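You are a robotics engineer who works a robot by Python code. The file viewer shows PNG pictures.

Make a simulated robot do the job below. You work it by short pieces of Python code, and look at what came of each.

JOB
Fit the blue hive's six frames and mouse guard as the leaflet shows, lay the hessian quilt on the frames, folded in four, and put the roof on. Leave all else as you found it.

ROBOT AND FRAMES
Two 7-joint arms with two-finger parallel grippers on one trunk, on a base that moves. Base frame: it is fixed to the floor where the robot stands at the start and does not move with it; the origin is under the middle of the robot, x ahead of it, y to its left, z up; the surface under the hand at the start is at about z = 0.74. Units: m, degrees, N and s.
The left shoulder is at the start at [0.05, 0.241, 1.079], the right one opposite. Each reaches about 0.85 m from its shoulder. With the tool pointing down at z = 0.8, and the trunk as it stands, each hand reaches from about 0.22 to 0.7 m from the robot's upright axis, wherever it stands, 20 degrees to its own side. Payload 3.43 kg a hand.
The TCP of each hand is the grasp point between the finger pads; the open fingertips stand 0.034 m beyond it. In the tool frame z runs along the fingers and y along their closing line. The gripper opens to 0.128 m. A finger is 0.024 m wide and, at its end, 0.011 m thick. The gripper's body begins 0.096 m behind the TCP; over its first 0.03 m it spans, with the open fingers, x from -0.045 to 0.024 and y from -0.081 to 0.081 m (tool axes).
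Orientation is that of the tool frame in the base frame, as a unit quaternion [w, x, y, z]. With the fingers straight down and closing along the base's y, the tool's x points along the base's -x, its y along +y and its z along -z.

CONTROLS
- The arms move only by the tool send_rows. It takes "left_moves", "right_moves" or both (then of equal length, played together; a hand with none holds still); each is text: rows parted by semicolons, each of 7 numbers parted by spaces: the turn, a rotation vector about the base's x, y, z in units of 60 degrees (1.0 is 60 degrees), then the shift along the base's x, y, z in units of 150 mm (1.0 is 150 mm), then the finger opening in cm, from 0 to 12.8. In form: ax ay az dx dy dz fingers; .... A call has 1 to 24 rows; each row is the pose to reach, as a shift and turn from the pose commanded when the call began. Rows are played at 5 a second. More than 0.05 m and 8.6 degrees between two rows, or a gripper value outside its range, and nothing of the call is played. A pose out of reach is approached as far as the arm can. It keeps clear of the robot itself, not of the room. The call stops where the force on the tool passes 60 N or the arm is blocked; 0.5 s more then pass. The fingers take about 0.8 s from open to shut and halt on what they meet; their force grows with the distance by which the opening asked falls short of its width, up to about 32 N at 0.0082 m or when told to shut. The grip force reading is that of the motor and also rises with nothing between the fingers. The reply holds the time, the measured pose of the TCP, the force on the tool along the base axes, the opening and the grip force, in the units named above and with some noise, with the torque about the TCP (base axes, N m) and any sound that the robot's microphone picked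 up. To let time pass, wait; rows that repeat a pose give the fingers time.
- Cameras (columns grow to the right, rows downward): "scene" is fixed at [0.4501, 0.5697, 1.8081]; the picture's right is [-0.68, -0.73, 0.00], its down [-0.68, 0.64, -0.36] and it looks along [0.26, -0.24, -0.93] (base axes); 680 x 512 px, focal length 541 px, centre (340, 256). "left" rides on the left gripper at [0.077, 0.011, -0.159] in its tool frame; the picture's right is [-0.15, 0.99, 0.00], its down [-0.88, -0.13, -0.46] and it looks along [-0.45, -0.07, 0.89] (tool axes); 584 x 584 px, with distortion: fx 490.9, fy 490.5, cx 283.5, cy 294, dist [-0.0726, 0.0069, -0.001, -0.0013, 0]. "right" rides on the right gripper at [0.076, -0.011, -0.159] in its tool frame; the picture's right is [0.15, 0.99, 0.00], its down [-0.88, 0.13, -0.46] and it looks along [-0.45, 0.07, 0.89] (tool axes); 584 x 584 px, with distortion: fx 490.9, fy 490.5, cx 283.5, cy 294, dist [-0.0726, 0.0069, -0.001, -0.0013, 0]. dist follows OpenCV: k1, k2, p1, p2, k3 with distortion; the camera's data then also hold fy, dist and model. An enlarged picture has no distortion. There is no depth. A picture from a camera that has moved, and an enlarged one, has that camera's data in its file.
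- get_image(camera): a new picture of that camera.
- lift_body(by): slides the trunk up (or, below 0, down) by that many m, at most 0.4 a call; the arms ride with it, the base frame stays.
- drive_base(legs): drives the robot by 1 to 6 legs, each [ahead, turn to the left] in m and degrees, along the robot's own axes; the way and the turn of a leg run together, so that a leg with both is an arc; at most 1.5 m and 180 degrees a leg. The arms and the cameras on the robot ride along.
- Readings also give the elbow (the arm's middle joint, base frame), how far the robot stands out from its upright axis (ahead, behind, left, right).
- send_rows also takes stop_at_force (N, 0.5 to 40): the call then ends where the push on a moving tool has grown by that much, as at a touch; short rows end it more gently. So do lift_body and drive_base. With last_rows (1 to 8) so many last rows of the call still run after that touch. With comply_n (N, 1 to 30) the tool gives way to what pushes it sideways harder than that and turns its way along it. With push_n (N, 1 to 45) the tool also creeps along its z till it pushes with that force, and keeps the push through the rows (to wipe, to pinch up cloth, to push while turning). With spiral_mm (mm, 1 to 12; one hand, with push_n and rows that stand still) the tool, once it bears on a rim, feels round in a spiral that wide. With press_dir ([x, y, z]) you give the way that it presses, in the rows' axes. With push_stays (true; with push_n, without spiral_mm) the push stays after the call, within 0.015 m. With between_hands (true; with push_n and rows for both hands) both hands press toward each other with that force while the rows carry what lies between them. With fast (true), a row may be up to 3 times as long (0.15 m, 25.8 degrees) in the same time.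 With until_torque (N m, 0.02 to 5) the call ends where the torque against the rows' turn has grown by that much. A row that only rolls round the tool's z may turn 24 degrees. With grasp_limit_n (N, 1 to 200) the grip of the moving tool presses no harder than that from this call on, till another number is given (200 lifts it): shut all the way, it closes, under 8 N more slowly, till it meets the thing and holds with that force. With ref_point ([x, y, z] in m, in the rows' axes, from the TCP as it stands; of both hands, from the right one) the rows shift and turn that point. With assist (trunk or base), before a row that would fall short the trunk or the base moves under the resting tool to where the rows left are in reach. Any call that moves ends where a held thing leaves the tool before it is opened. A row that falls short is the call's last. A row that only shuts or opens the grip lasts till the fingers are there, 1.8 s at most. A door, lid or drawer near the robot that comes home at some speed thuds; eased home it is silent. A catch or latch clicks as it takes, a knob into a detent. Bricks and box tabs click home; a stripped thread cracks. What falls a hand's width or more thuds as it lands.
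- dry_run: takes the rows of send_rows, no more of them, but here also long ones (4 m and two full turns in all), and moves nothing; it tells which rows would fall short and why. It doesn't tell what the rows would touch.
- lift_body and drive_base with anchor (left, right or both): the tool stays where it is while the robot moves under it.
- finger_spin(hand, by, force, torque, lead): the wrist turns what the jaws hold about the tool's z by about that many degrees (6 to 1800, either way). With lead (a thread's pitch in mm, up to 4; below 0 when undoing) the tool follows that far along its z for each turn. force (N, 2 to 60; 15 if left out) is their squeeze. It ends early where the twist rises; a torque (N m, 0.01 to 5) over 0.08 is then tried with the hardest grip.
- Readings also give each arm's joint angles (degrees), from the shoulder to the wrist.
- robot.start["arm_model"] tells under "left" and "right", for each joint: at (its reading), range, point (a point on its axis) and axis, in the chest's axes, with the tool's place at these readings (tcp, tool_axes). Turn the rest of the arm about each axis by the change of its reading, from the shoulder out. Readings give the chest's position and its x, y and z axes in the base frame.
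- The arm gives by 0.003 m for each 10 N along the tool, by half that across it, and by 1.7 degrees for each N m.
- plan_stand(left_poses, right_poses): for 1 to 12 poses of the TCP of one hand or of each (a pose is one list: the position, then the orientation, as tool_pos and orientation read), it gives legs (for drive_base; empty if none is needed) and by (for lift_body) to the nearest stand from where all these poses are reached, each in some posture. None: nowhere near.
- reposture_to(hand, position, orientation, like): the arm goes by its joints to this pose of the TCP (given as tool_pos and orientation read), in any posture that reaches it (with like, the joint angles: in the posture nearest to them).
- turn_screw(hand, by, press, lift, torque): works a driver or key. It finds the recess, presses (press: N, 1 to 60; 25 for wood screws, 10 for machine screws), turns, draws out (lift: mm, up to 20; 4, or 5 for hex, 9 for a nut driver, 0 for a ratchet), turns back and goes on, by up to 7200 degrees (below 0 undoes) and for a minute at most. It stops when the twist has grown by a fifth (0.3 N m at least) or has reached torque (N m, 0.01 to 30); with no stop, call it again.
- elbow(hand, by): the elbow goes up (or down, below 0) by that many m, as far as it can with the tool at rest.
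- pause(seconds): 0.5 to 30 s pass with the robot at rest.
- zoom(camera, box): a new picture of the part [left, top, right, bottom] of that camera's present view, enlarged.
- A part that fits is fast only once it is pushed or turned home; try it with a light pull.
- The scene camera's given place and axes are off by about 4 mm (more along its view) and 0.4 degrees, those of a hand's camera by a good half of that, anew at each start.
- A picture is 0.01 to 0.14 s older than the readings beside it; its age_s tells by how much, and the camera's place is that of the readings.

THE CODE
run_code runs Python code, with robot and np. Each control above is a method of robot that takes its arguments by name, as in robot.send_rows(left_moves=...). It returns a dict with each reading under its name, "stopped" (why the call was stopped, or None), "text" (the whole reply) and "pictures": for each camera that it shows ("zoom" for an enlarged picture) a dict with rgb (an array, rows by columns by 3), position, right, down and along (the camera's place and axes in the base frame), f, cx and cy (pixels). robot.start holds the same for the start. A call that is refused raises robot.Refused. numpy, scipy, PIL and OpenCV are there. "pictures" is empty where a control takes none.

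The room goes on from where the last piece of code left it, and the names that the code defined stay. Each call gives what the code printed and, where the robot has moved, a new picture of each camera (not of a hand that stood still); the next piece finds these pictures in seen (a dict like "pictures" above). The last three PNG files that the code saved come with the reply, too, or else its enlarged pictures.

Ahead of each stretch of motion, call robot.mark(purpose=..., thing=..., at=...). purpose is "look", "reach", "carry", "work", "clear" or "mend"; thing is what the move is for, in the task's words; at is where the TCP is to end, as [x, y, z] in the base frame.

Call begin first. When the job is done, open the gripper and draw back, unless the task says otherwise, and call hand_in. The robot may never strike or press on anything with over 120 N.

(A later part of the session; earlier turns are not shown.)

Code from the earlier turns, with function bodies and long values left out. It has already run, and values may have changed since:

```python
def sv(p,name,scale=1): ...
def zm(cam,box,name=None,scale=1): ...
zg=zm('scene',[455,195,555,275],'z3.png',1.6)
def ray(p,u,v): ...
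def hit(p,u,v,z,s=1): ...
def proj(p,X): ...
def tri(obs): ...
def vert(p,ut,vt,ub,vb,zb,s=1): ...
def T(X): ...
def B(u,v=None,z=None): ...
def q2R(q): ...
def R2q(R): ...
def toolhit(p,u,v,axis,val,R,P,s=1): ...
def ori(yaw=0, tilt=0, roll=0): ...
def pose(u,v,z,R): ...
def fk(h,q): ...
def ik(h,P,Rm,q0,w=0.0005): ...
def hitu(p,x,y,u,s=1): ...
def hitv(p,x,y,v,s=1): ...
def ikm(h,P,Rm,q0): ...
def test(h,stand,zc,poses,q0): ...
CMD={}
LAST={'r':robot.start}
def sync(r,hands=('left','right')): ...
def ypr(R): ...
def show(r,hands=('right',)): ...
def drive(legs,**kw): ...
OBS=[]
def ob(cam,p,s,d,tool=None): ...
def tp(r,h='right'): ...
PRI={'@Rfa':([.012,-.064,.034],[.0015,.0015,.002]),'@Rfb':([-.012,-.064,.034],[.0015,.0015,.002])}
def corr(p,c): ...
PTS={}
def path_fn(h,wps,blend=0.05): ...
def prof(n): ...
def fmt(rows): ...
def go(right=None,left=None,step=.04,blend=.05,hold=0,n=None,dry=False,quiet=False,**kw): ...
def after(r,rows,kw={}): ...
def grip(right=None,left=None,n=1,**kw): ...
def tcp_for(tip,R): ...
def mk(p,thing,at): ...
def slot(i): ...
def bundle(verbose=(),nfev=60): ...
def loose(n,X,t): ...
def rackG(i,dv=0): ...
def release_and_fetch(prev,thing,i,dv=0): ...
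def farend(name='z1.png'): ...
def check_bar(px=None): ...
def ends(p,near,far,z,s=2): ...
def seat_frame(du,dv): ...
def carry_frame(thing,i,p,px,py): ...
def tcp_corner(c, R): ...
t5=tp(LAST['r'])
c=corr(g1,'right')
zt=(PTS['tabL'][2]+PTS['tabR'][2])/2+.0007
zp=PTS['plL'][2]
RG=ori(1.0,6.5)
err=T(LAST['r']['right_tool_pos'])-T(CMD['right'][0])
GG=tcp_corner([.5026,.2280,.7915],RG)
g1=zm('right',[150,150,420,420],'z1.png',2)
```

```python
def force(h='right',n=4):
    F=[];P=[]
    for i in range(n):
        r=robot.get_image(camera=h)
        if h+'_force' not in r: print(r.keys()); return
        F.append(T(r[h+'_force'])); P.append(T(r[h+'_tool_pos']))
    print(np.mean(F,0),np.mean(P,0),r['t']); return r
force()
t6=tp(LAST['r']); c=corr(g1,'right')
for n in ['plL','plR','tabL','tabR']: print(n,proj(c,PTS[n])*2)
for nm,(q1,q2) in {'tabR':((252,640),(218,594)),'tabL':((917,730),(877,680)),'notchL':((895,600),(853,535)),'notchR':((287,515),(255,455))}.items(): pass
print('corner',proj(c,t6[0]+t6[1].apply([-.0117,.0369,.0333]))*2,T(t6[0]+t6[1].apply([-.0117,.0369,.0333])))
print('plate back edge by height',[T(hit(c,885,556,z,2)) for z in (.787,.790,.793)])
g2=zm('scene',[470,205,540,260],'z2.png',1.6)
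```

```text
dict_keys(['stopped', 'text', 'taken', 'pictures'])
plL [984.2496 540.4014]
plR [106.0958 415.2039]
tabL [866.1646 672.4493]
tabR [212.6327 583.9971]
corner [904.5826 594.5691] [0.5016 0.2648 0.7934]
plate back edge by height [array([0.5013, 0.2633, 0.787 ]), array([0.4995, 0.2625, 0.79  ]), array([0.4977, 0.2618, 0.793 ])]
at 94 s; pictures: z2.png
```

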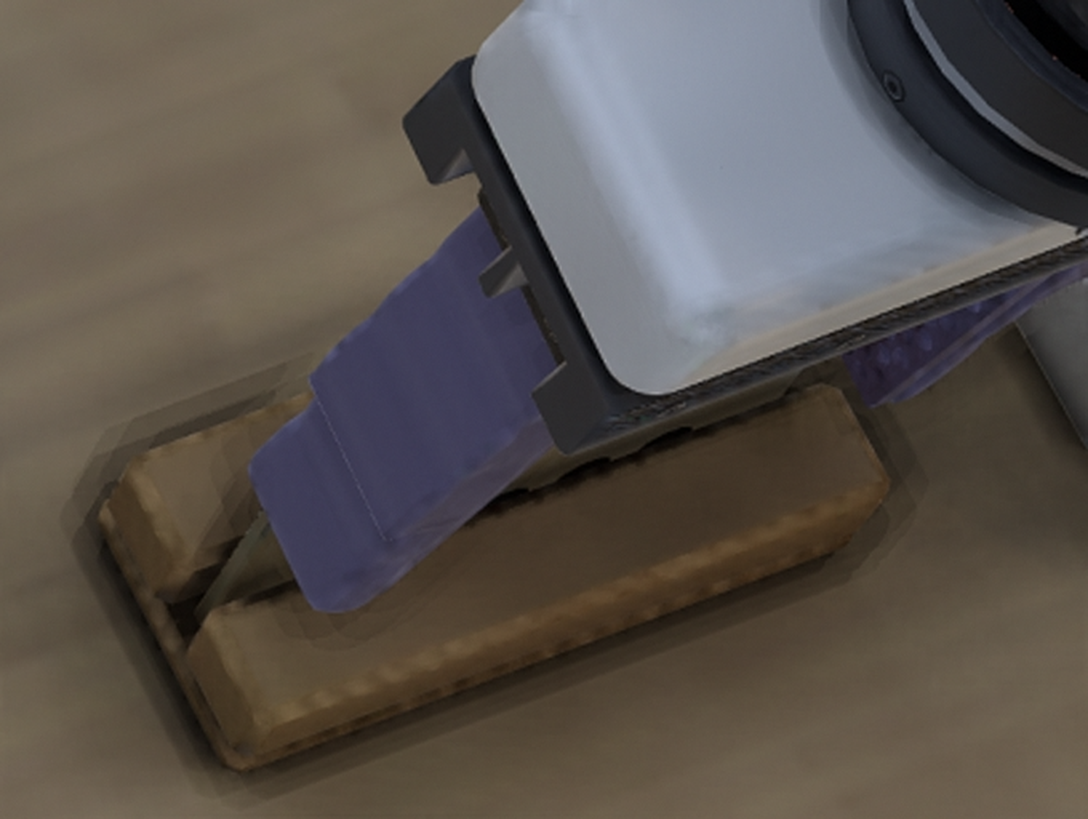

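```python
p=T(CMD['right'][0])
r=go(right=[(p+[-.0018,0,.003],RG,7.0)],n=1)
r=grip(right=0)
g1=zm('right',[150,150,420,420],'z1.png',2)
g2=zm('scene',[470,205,540,260],'z2.png',1.6)
```

```text
t 94.5 stopped None []
  right [0.4859 0.228  0.827 ] yaw,tilt,roll [ 0.9  6.7 -0. ] w 0.0701 gf 0.2 F [0.3 0.3 0.2] M [0.02 0.04 0.01] q [74.1, 52.5, -108.0, 133.7, -125.8, 76.8, -78.8]
t 95.7 stopped None []
  right [0.4859 0.228  0.827 ] yaw,tilt,roll [ 0.9  6.7 -0. ] w 0.0589 gf 31.6 F [ 0.4  0.5 -0.9] M [-0.01 -0.    0.  ] q [74.0, 52.5, -108.0, 133.7, -125.8, 76.8, -78.8]
at 96 s; pictures: scene, right, z1.png, z2.png
```

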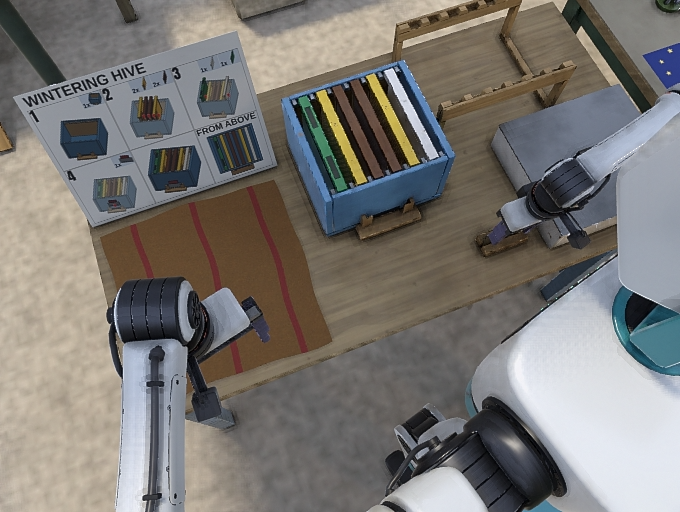

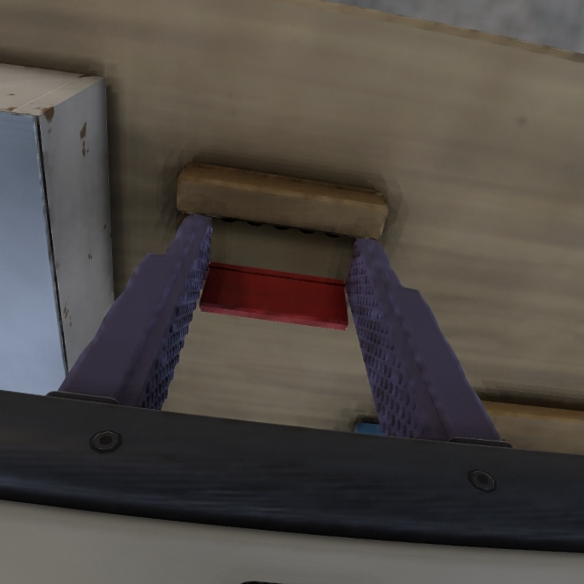

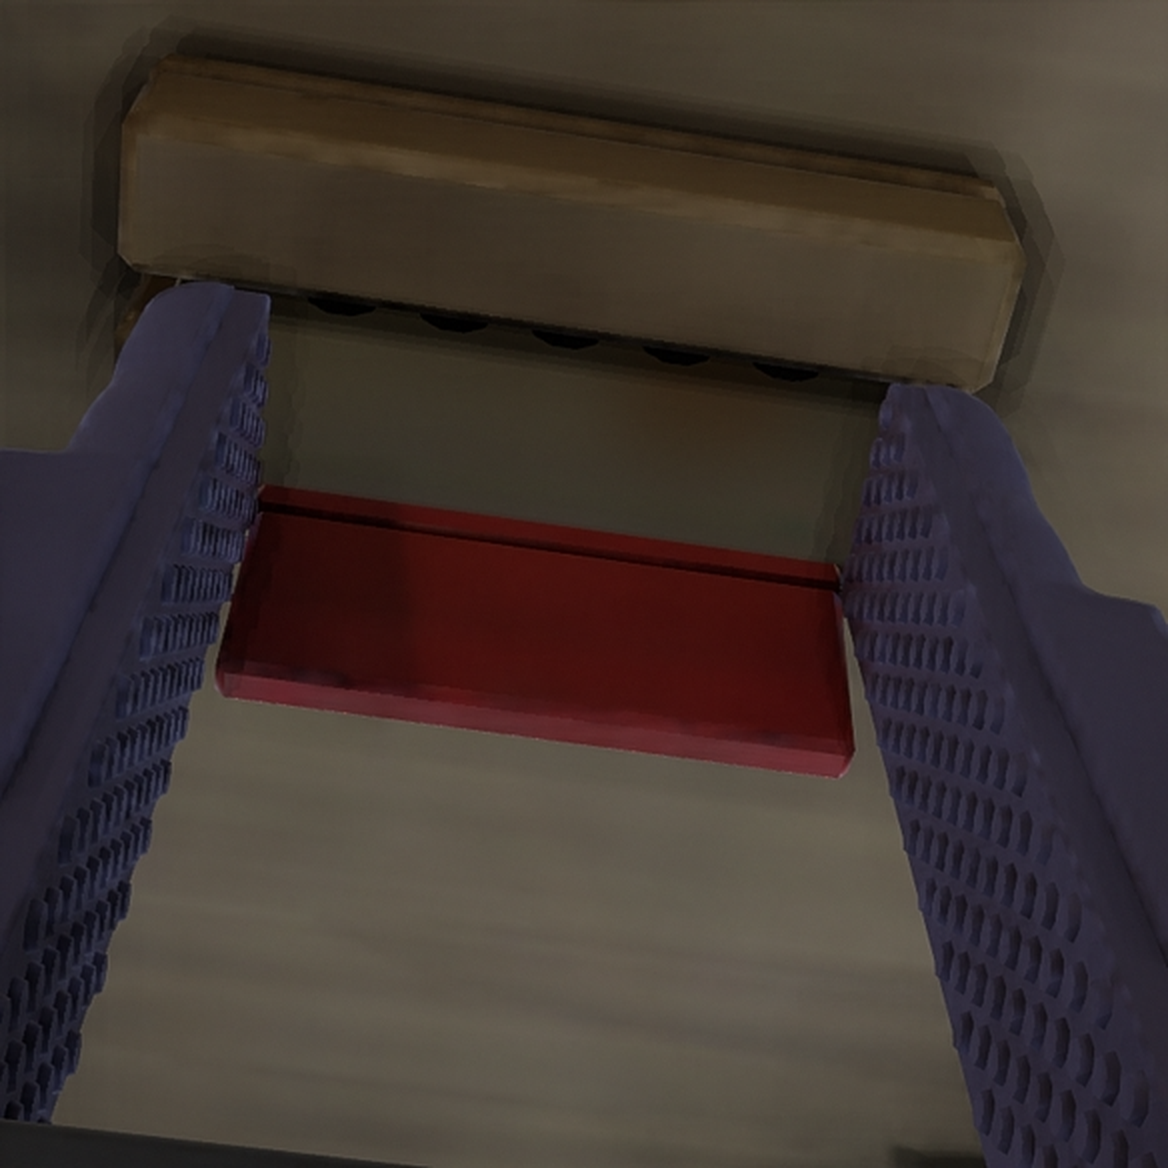

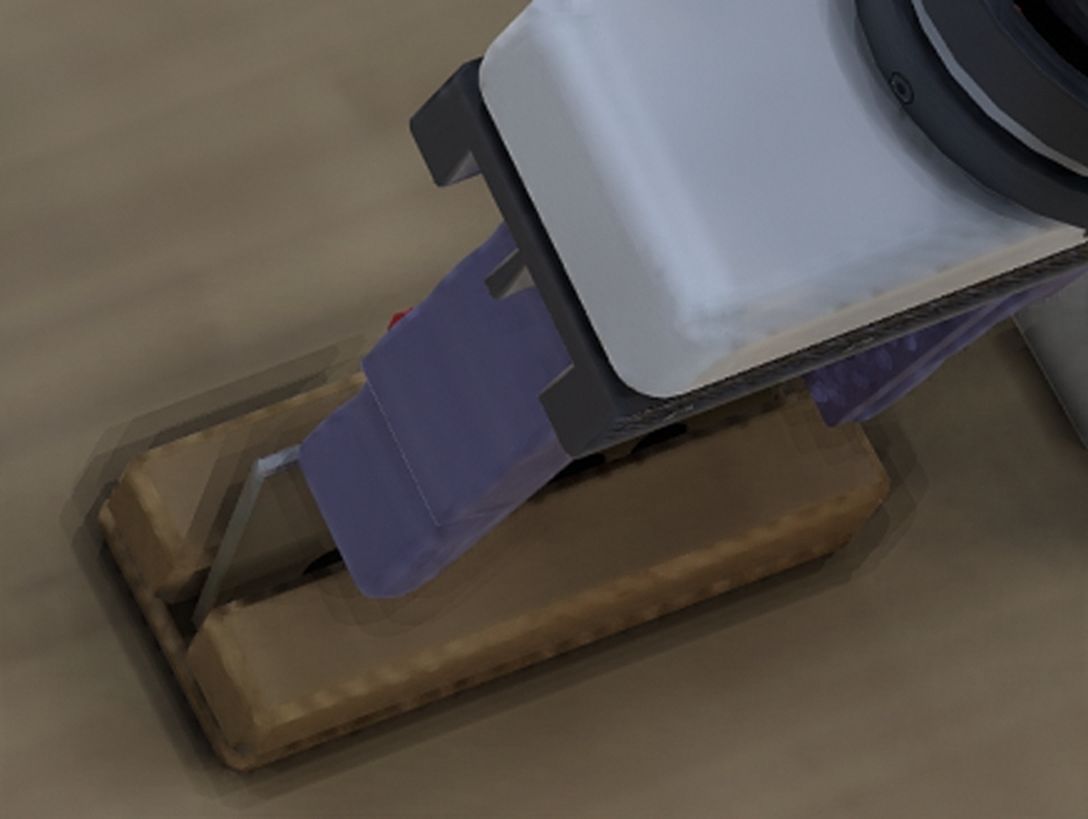

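```python
c=corr(g2,'scene')
a=hitv(c,197,620,.273,1.6); b=hitv(c,259,464,.273,1.6); print('now',a,b,np.degrees(np.arctan2(b[0]-a[0],b[2]-a[2])))
c=corr(zg,'scene')
a=hitv(c,311,519,.273,1.6); b=hitv(c,360,444,.273,1.6); print('start',a,b,np.degrees(np.arctan2(b[0]-a[0],b[2]-a[2])))
c=corr(g1,'right')
for z in (.788,.791): print(z,'tab bottom front',T(hit(c,839,580,z,2)),T(hit(c,260,500,z,2)),'top back',T(hit(c,845,777,z+.028,2)),T(hit(c,220,696,z+.028,2)))
t6=tp(LAST['r']); print('corner',T(t6[0]+t6[1].apply([-.0117,.03,.0333])))
```

```text
now [0.4983 0.273  0.7435] [0.5037 0.273  0.7884] 6.843618749357214
start [0.4985 0.273  0.7485] [0.4984 0.273  0.7886] -0.08880028829620737
0.788 tab bottom front [0.5043 0.2594 0.788 ] [0.5053 0.1987 0.788 ] top back [0.5087 0.2587 0.816 ] [0.5099 0.1994 0.816 ]
0.791 tab bottom front [0.5025 0.2587 0.791 ] [0.5034 0.199  0.791 ] top back [0.5065 0.2579 0.819 ] [0.5076 0.1998 0.819 ]
corner [0.5009 0.2582 0.7953]
at 96 s; pictures: none, as the robot has not moved
```

```python
RG=ori(1.0,-3.5)
GG=tcp_corner([.5112,.2288,.7965],RG); print(GG)
err=T(LAST['r']['right_tool_pos'])-T(CMD['right'][0]); print(err)
mk('mend','mouse guard',GG)
r=grip(right=6.9)
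r=go(right=[(GG-err*.7,RG,6.9)],n=4)
g1=zm('right',[150,150,420,420],'z1.png',2)
g2=zm('scene',[470,195,540,250],'z2.png',1.6)
```

```text
[0.5013 0.2286 0.8307]
[ 0.0011 -0.0004  0.0001]
t 96.5 stopped None []
  right [0.4859 0.228  0.827 ] yaw,tilt,roll [ 0.9  6.7 -0.2] w 0.0692 gf 0.2 F [-0.2  0.1  0.2] M [ 0.02  0.05 -0.02] q [74.0, 52.5, -108.0, 133.7, -125.8, 76.8, -78.8]
t 97.6 stopped None []
  right [0.5003 0.2282 0.8299] yaw,tilt,roll [ 0.9 -3.4 -0.2] w 0.0692 gf 0.0 F [-0.2  0.5  0.2] M [0.01 0.   0.  ] q [76.4, 52.4, -104.7, 124.4, -108.4, 74.5, -91.7]
at 98 s; pictures: scene, right, z1.png, z2.png
```

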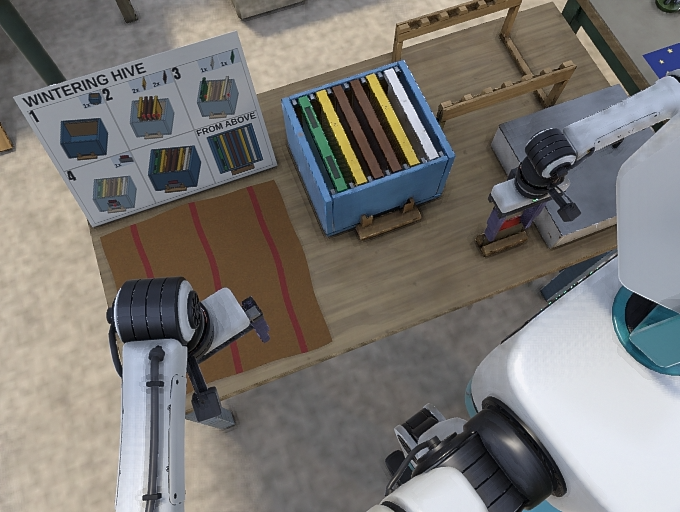

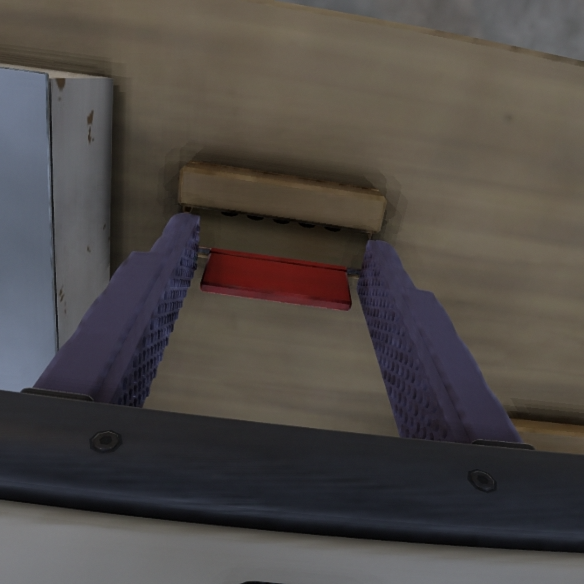

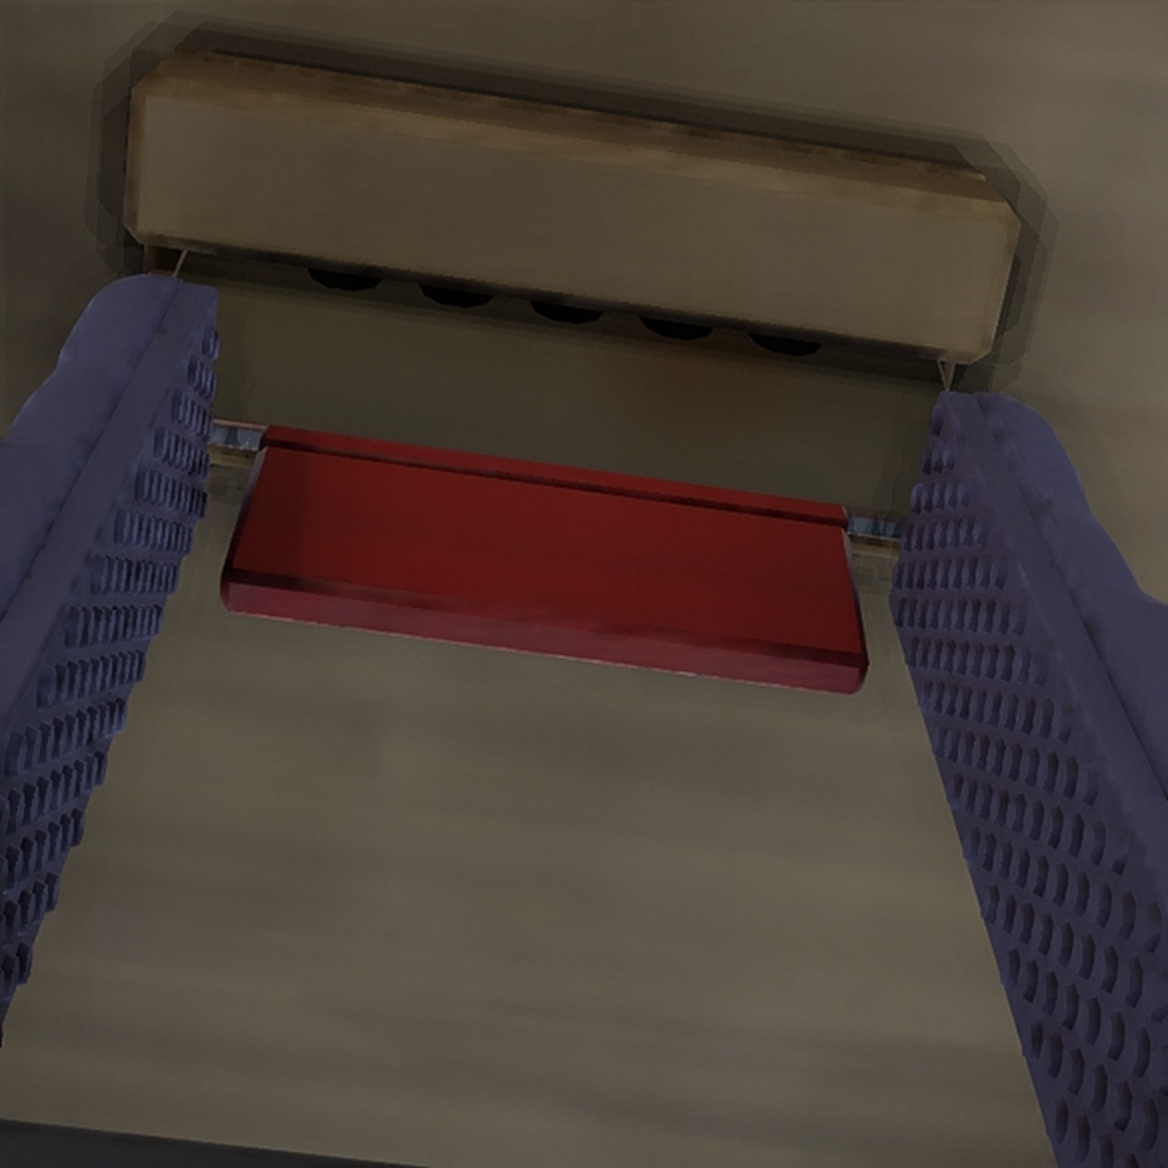

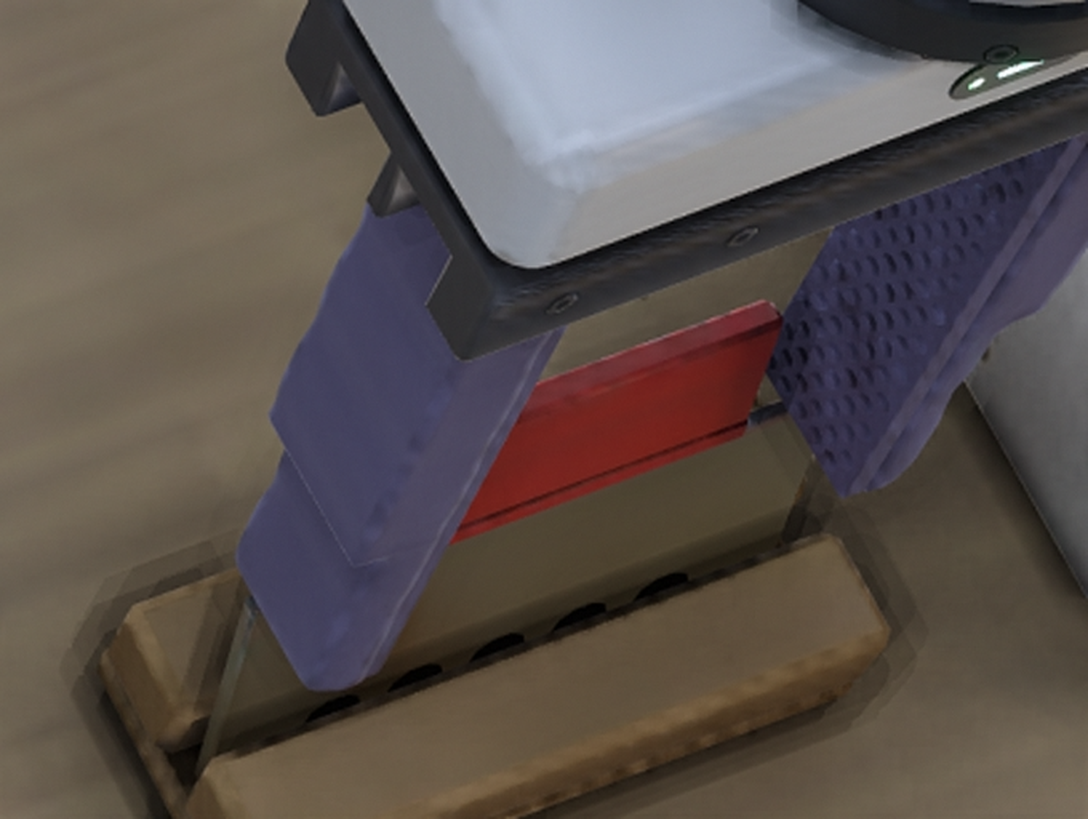

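```python
r=grip(right=0,grasp_limit_n=18)
g1=zm('right',[150,150,420,420],'z1.png',2)
g2=zm('scene',[470,195,540,250],'z2.png',1.6)
```

```text
t 98.8 stopped None []
  right [0.5004 0.2283 0.8299] yaw,tilt,roll [ 1.  -3.5 -0.1] w 0.0591 gf 18.9 F [ 0.  -0.9  0.2] M [ 0.    0.   -0.03] q [76.4, 52.4, -104.7, 124.4, -108.5, 74.5, -91.7]
at 99 s; pictures: scene, right, z1.png, z2.png
```

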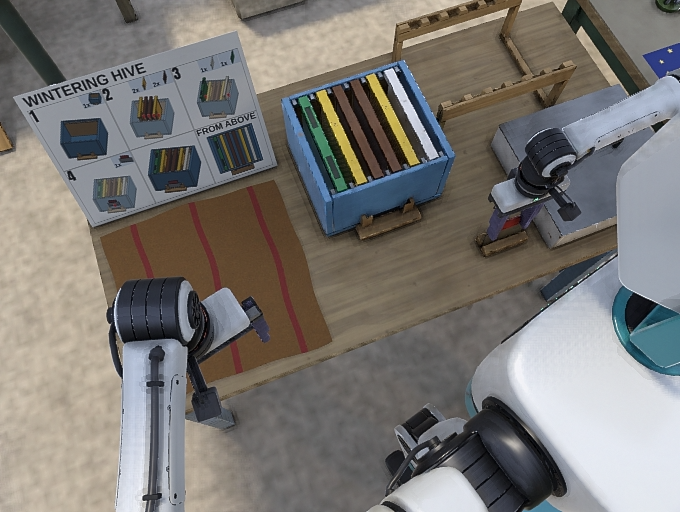

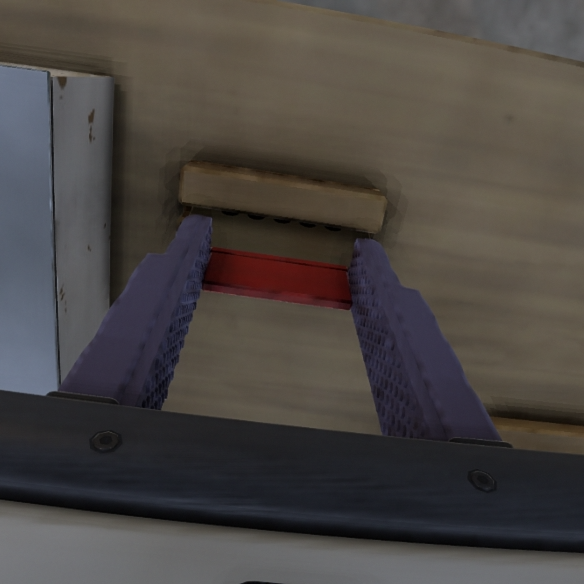

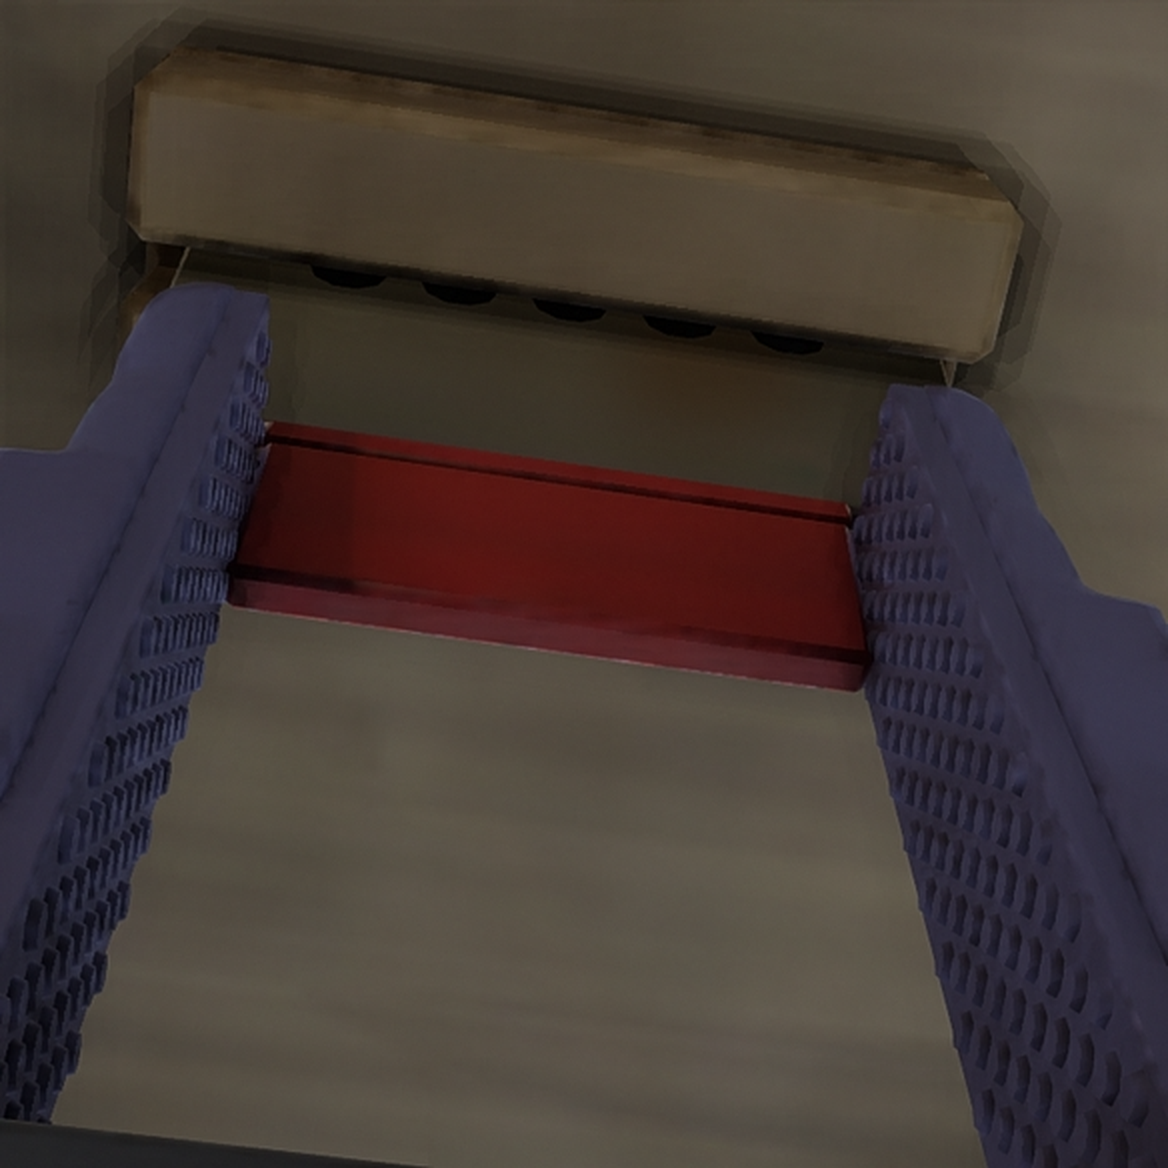

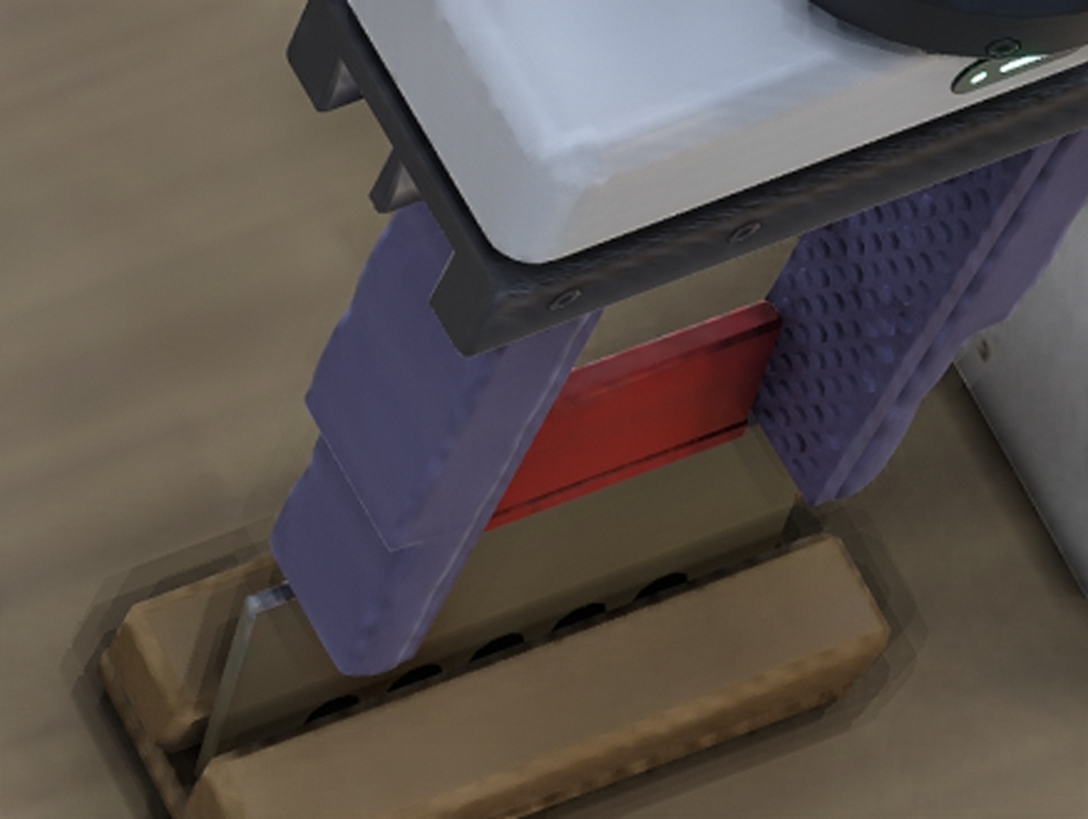

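```python
t7=tp(LAST['r'])
GB=t7[1].inv().apply(B(.4998,.2283,.745)-t7[0]); print('bottom in tool',GB)
RI=ori(1.0,7.5)
def tcp_bottom(b,R): return T(B(b)-R.apply(GB))
p=T(CMD['right'][0]); H=tcp_bottom([.624,.438,.806],RI); print(H)
mk('carry','mouse guard',tcp_bottom([.635,.438,.755],RI))
r=go(right=[(p+[.005,0,.045],),(p+[.012,.01,.07],),(H+[-.035,-.03,.008],RI),(H,RI)],blend=[.01,.03,.04],step=.03)
g1=zm('right',[130,90,440,400],'z1.png',2)
g2=zm('scene',[345,165,445,245],'z2.png',2)
```

```text
bottom in tool [-0.0045  0.0001  0.0848]
[0.6084 0.4376 0.8895]
  resync right 0.1648
t 100.6 stopped stopped in row 7 (right hand): the held thing left the tool; the commanded pose is now the measured one []
  right [0.5311 0.2925 0.8999] yaw,tilt,roll [ 0.8 -0.5 -0.4] w 0.048 gf 0.1 F [ 0.3 -0.7  0.4] M [0.02 0.01 0.01] q [84.6, 41.1, -98.4, 119.8, -99.2, 82.3, -87.3]
at 101 s; pictures: scene, right, z1.png, z2.png
```

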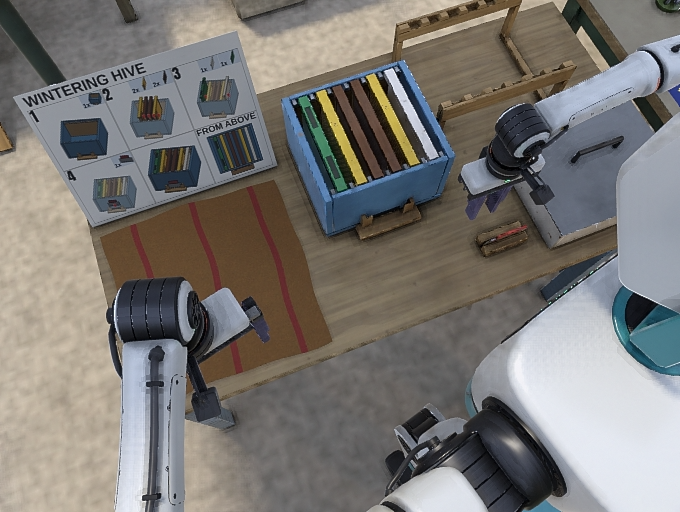

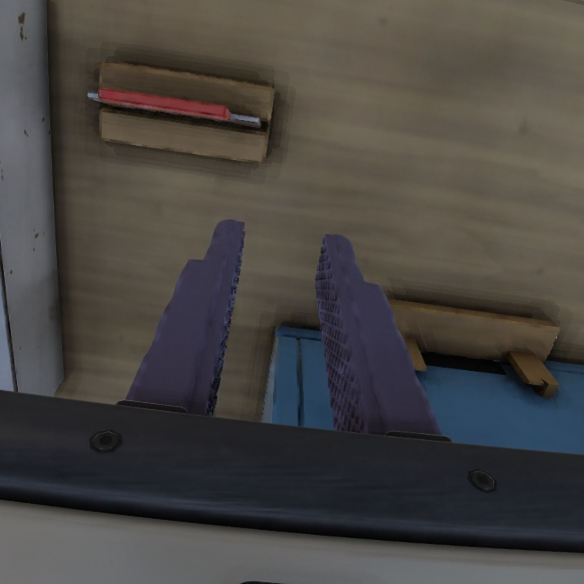

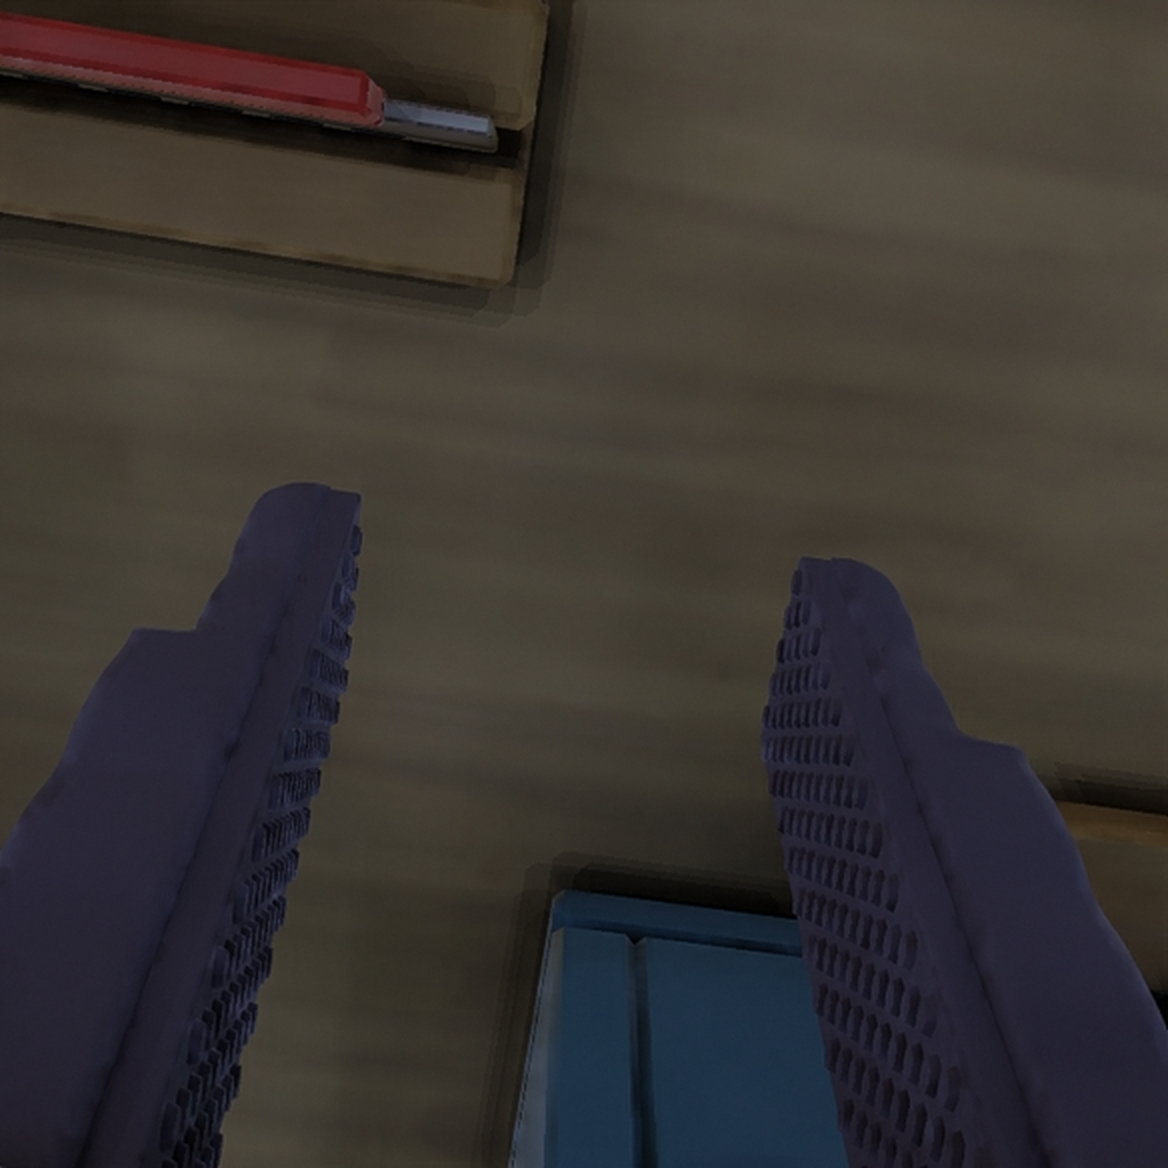

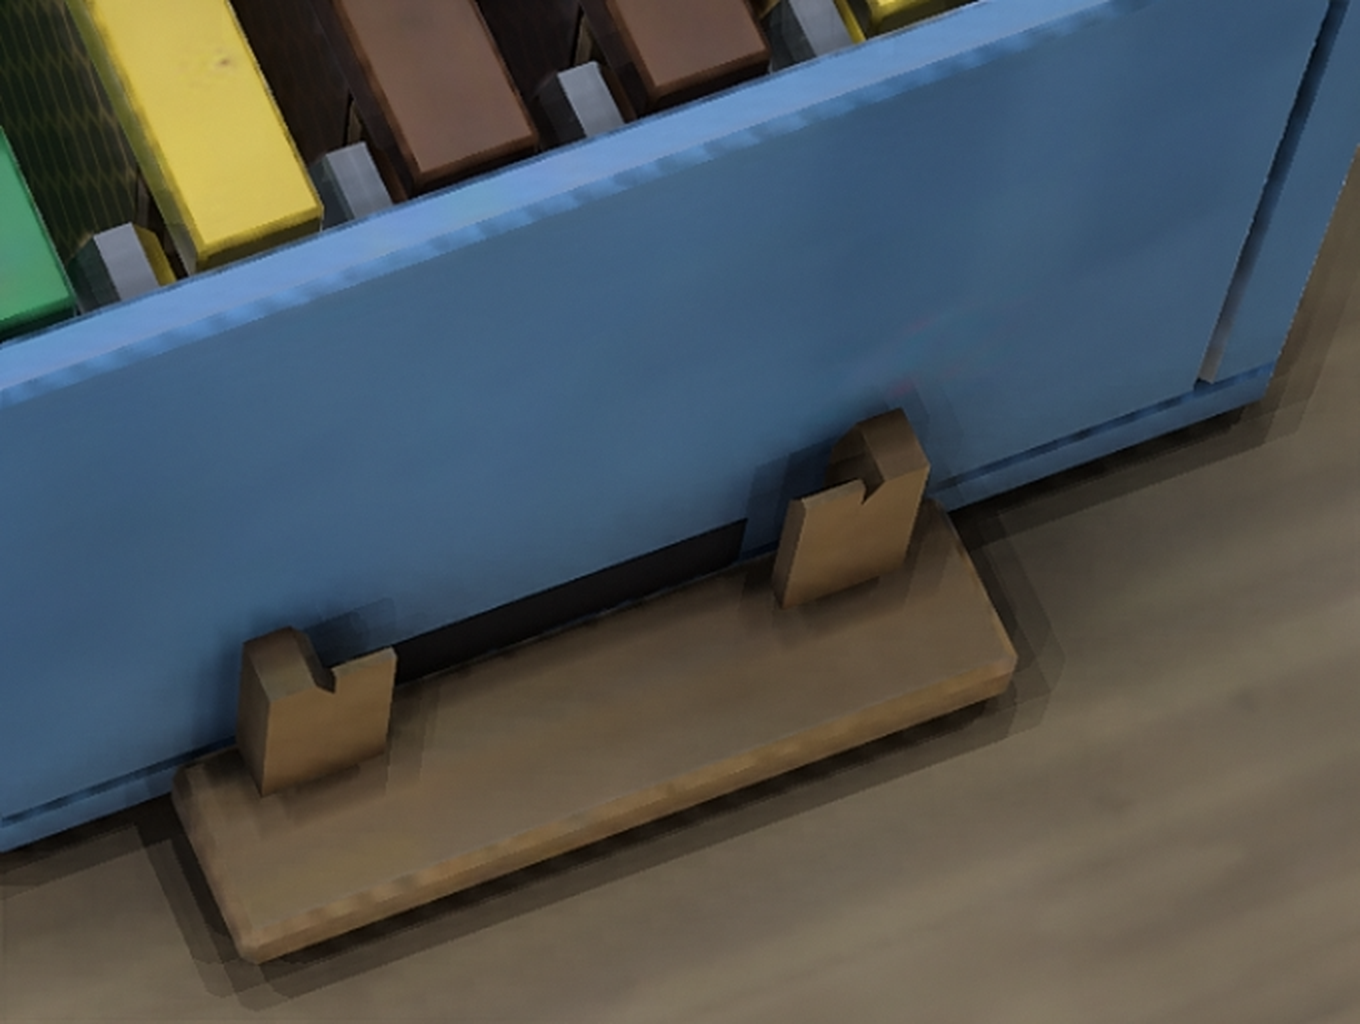

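```python
print(r['text'])
h1=zm('right',[70,10,300,240],'z1.png',2)
h2=zm('scene',[465,205,545,265],'z2.png',1.6)
h3=zm('right',[384,250,584,450],'z3.png',2)
t8=tp(LAST['r'])
```

```text
t: 100.6
left_tool_pos: [0.6538, 0.6095, 1.0992]
left_orientation: [0.001, 0.07, 0.998, 0.001]
left_force: [-1.0, 0.3, -0.3]
left_wrist_torque: [0.02, 0.01, 0.01]
left_width: 0.1281
left_gripper_force: 0.1
left_joint angles: [-3.0, 109.1, 16.0, 116.5, 112.7, -92.3, 30.3]
left_elbow: [0.4105, 0.7817, 1.3139]
right_tool_pos: [0.602, 0.0722, 0.8999]
right_orientation: [-0.005, 0.184, 0.983, -0.003]
right_force: [0.0, -0.8, 0.4]
right_wrist_torque: [0.02, 0.0, 0.01]
right_width: 0.048
right_gripper_force: 0.1
right_joint angles: [84.6, 41.1, -98.4, 119.8, -99.2, 82.3, -87.3]
right_elbow: [0.4934, -0.1999, 1.1831]
right joints allow a turn about the tool's z of: [260.0, -80.0]
trunk travel left (down, up): [-0.379, 0.022]
robot x, y, heading: [0.2595, 0.27, -7.7]
stands out: [0.414, 0.28, 0.602, 0.493]
chest position: [0.2586, 0.2644, 1.2085]
chest axes: [[0.9903, -0.1393, 0.0006], [0.1393, 0.9903, 0.0012], [-0.0007, -0.0011, 1.0]]
stopped in row 7 (right hand): the held thing left the tool; the commanded pose is now the measured one
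at 102 s; pictures: z1.png, z2.png, z3.png
```

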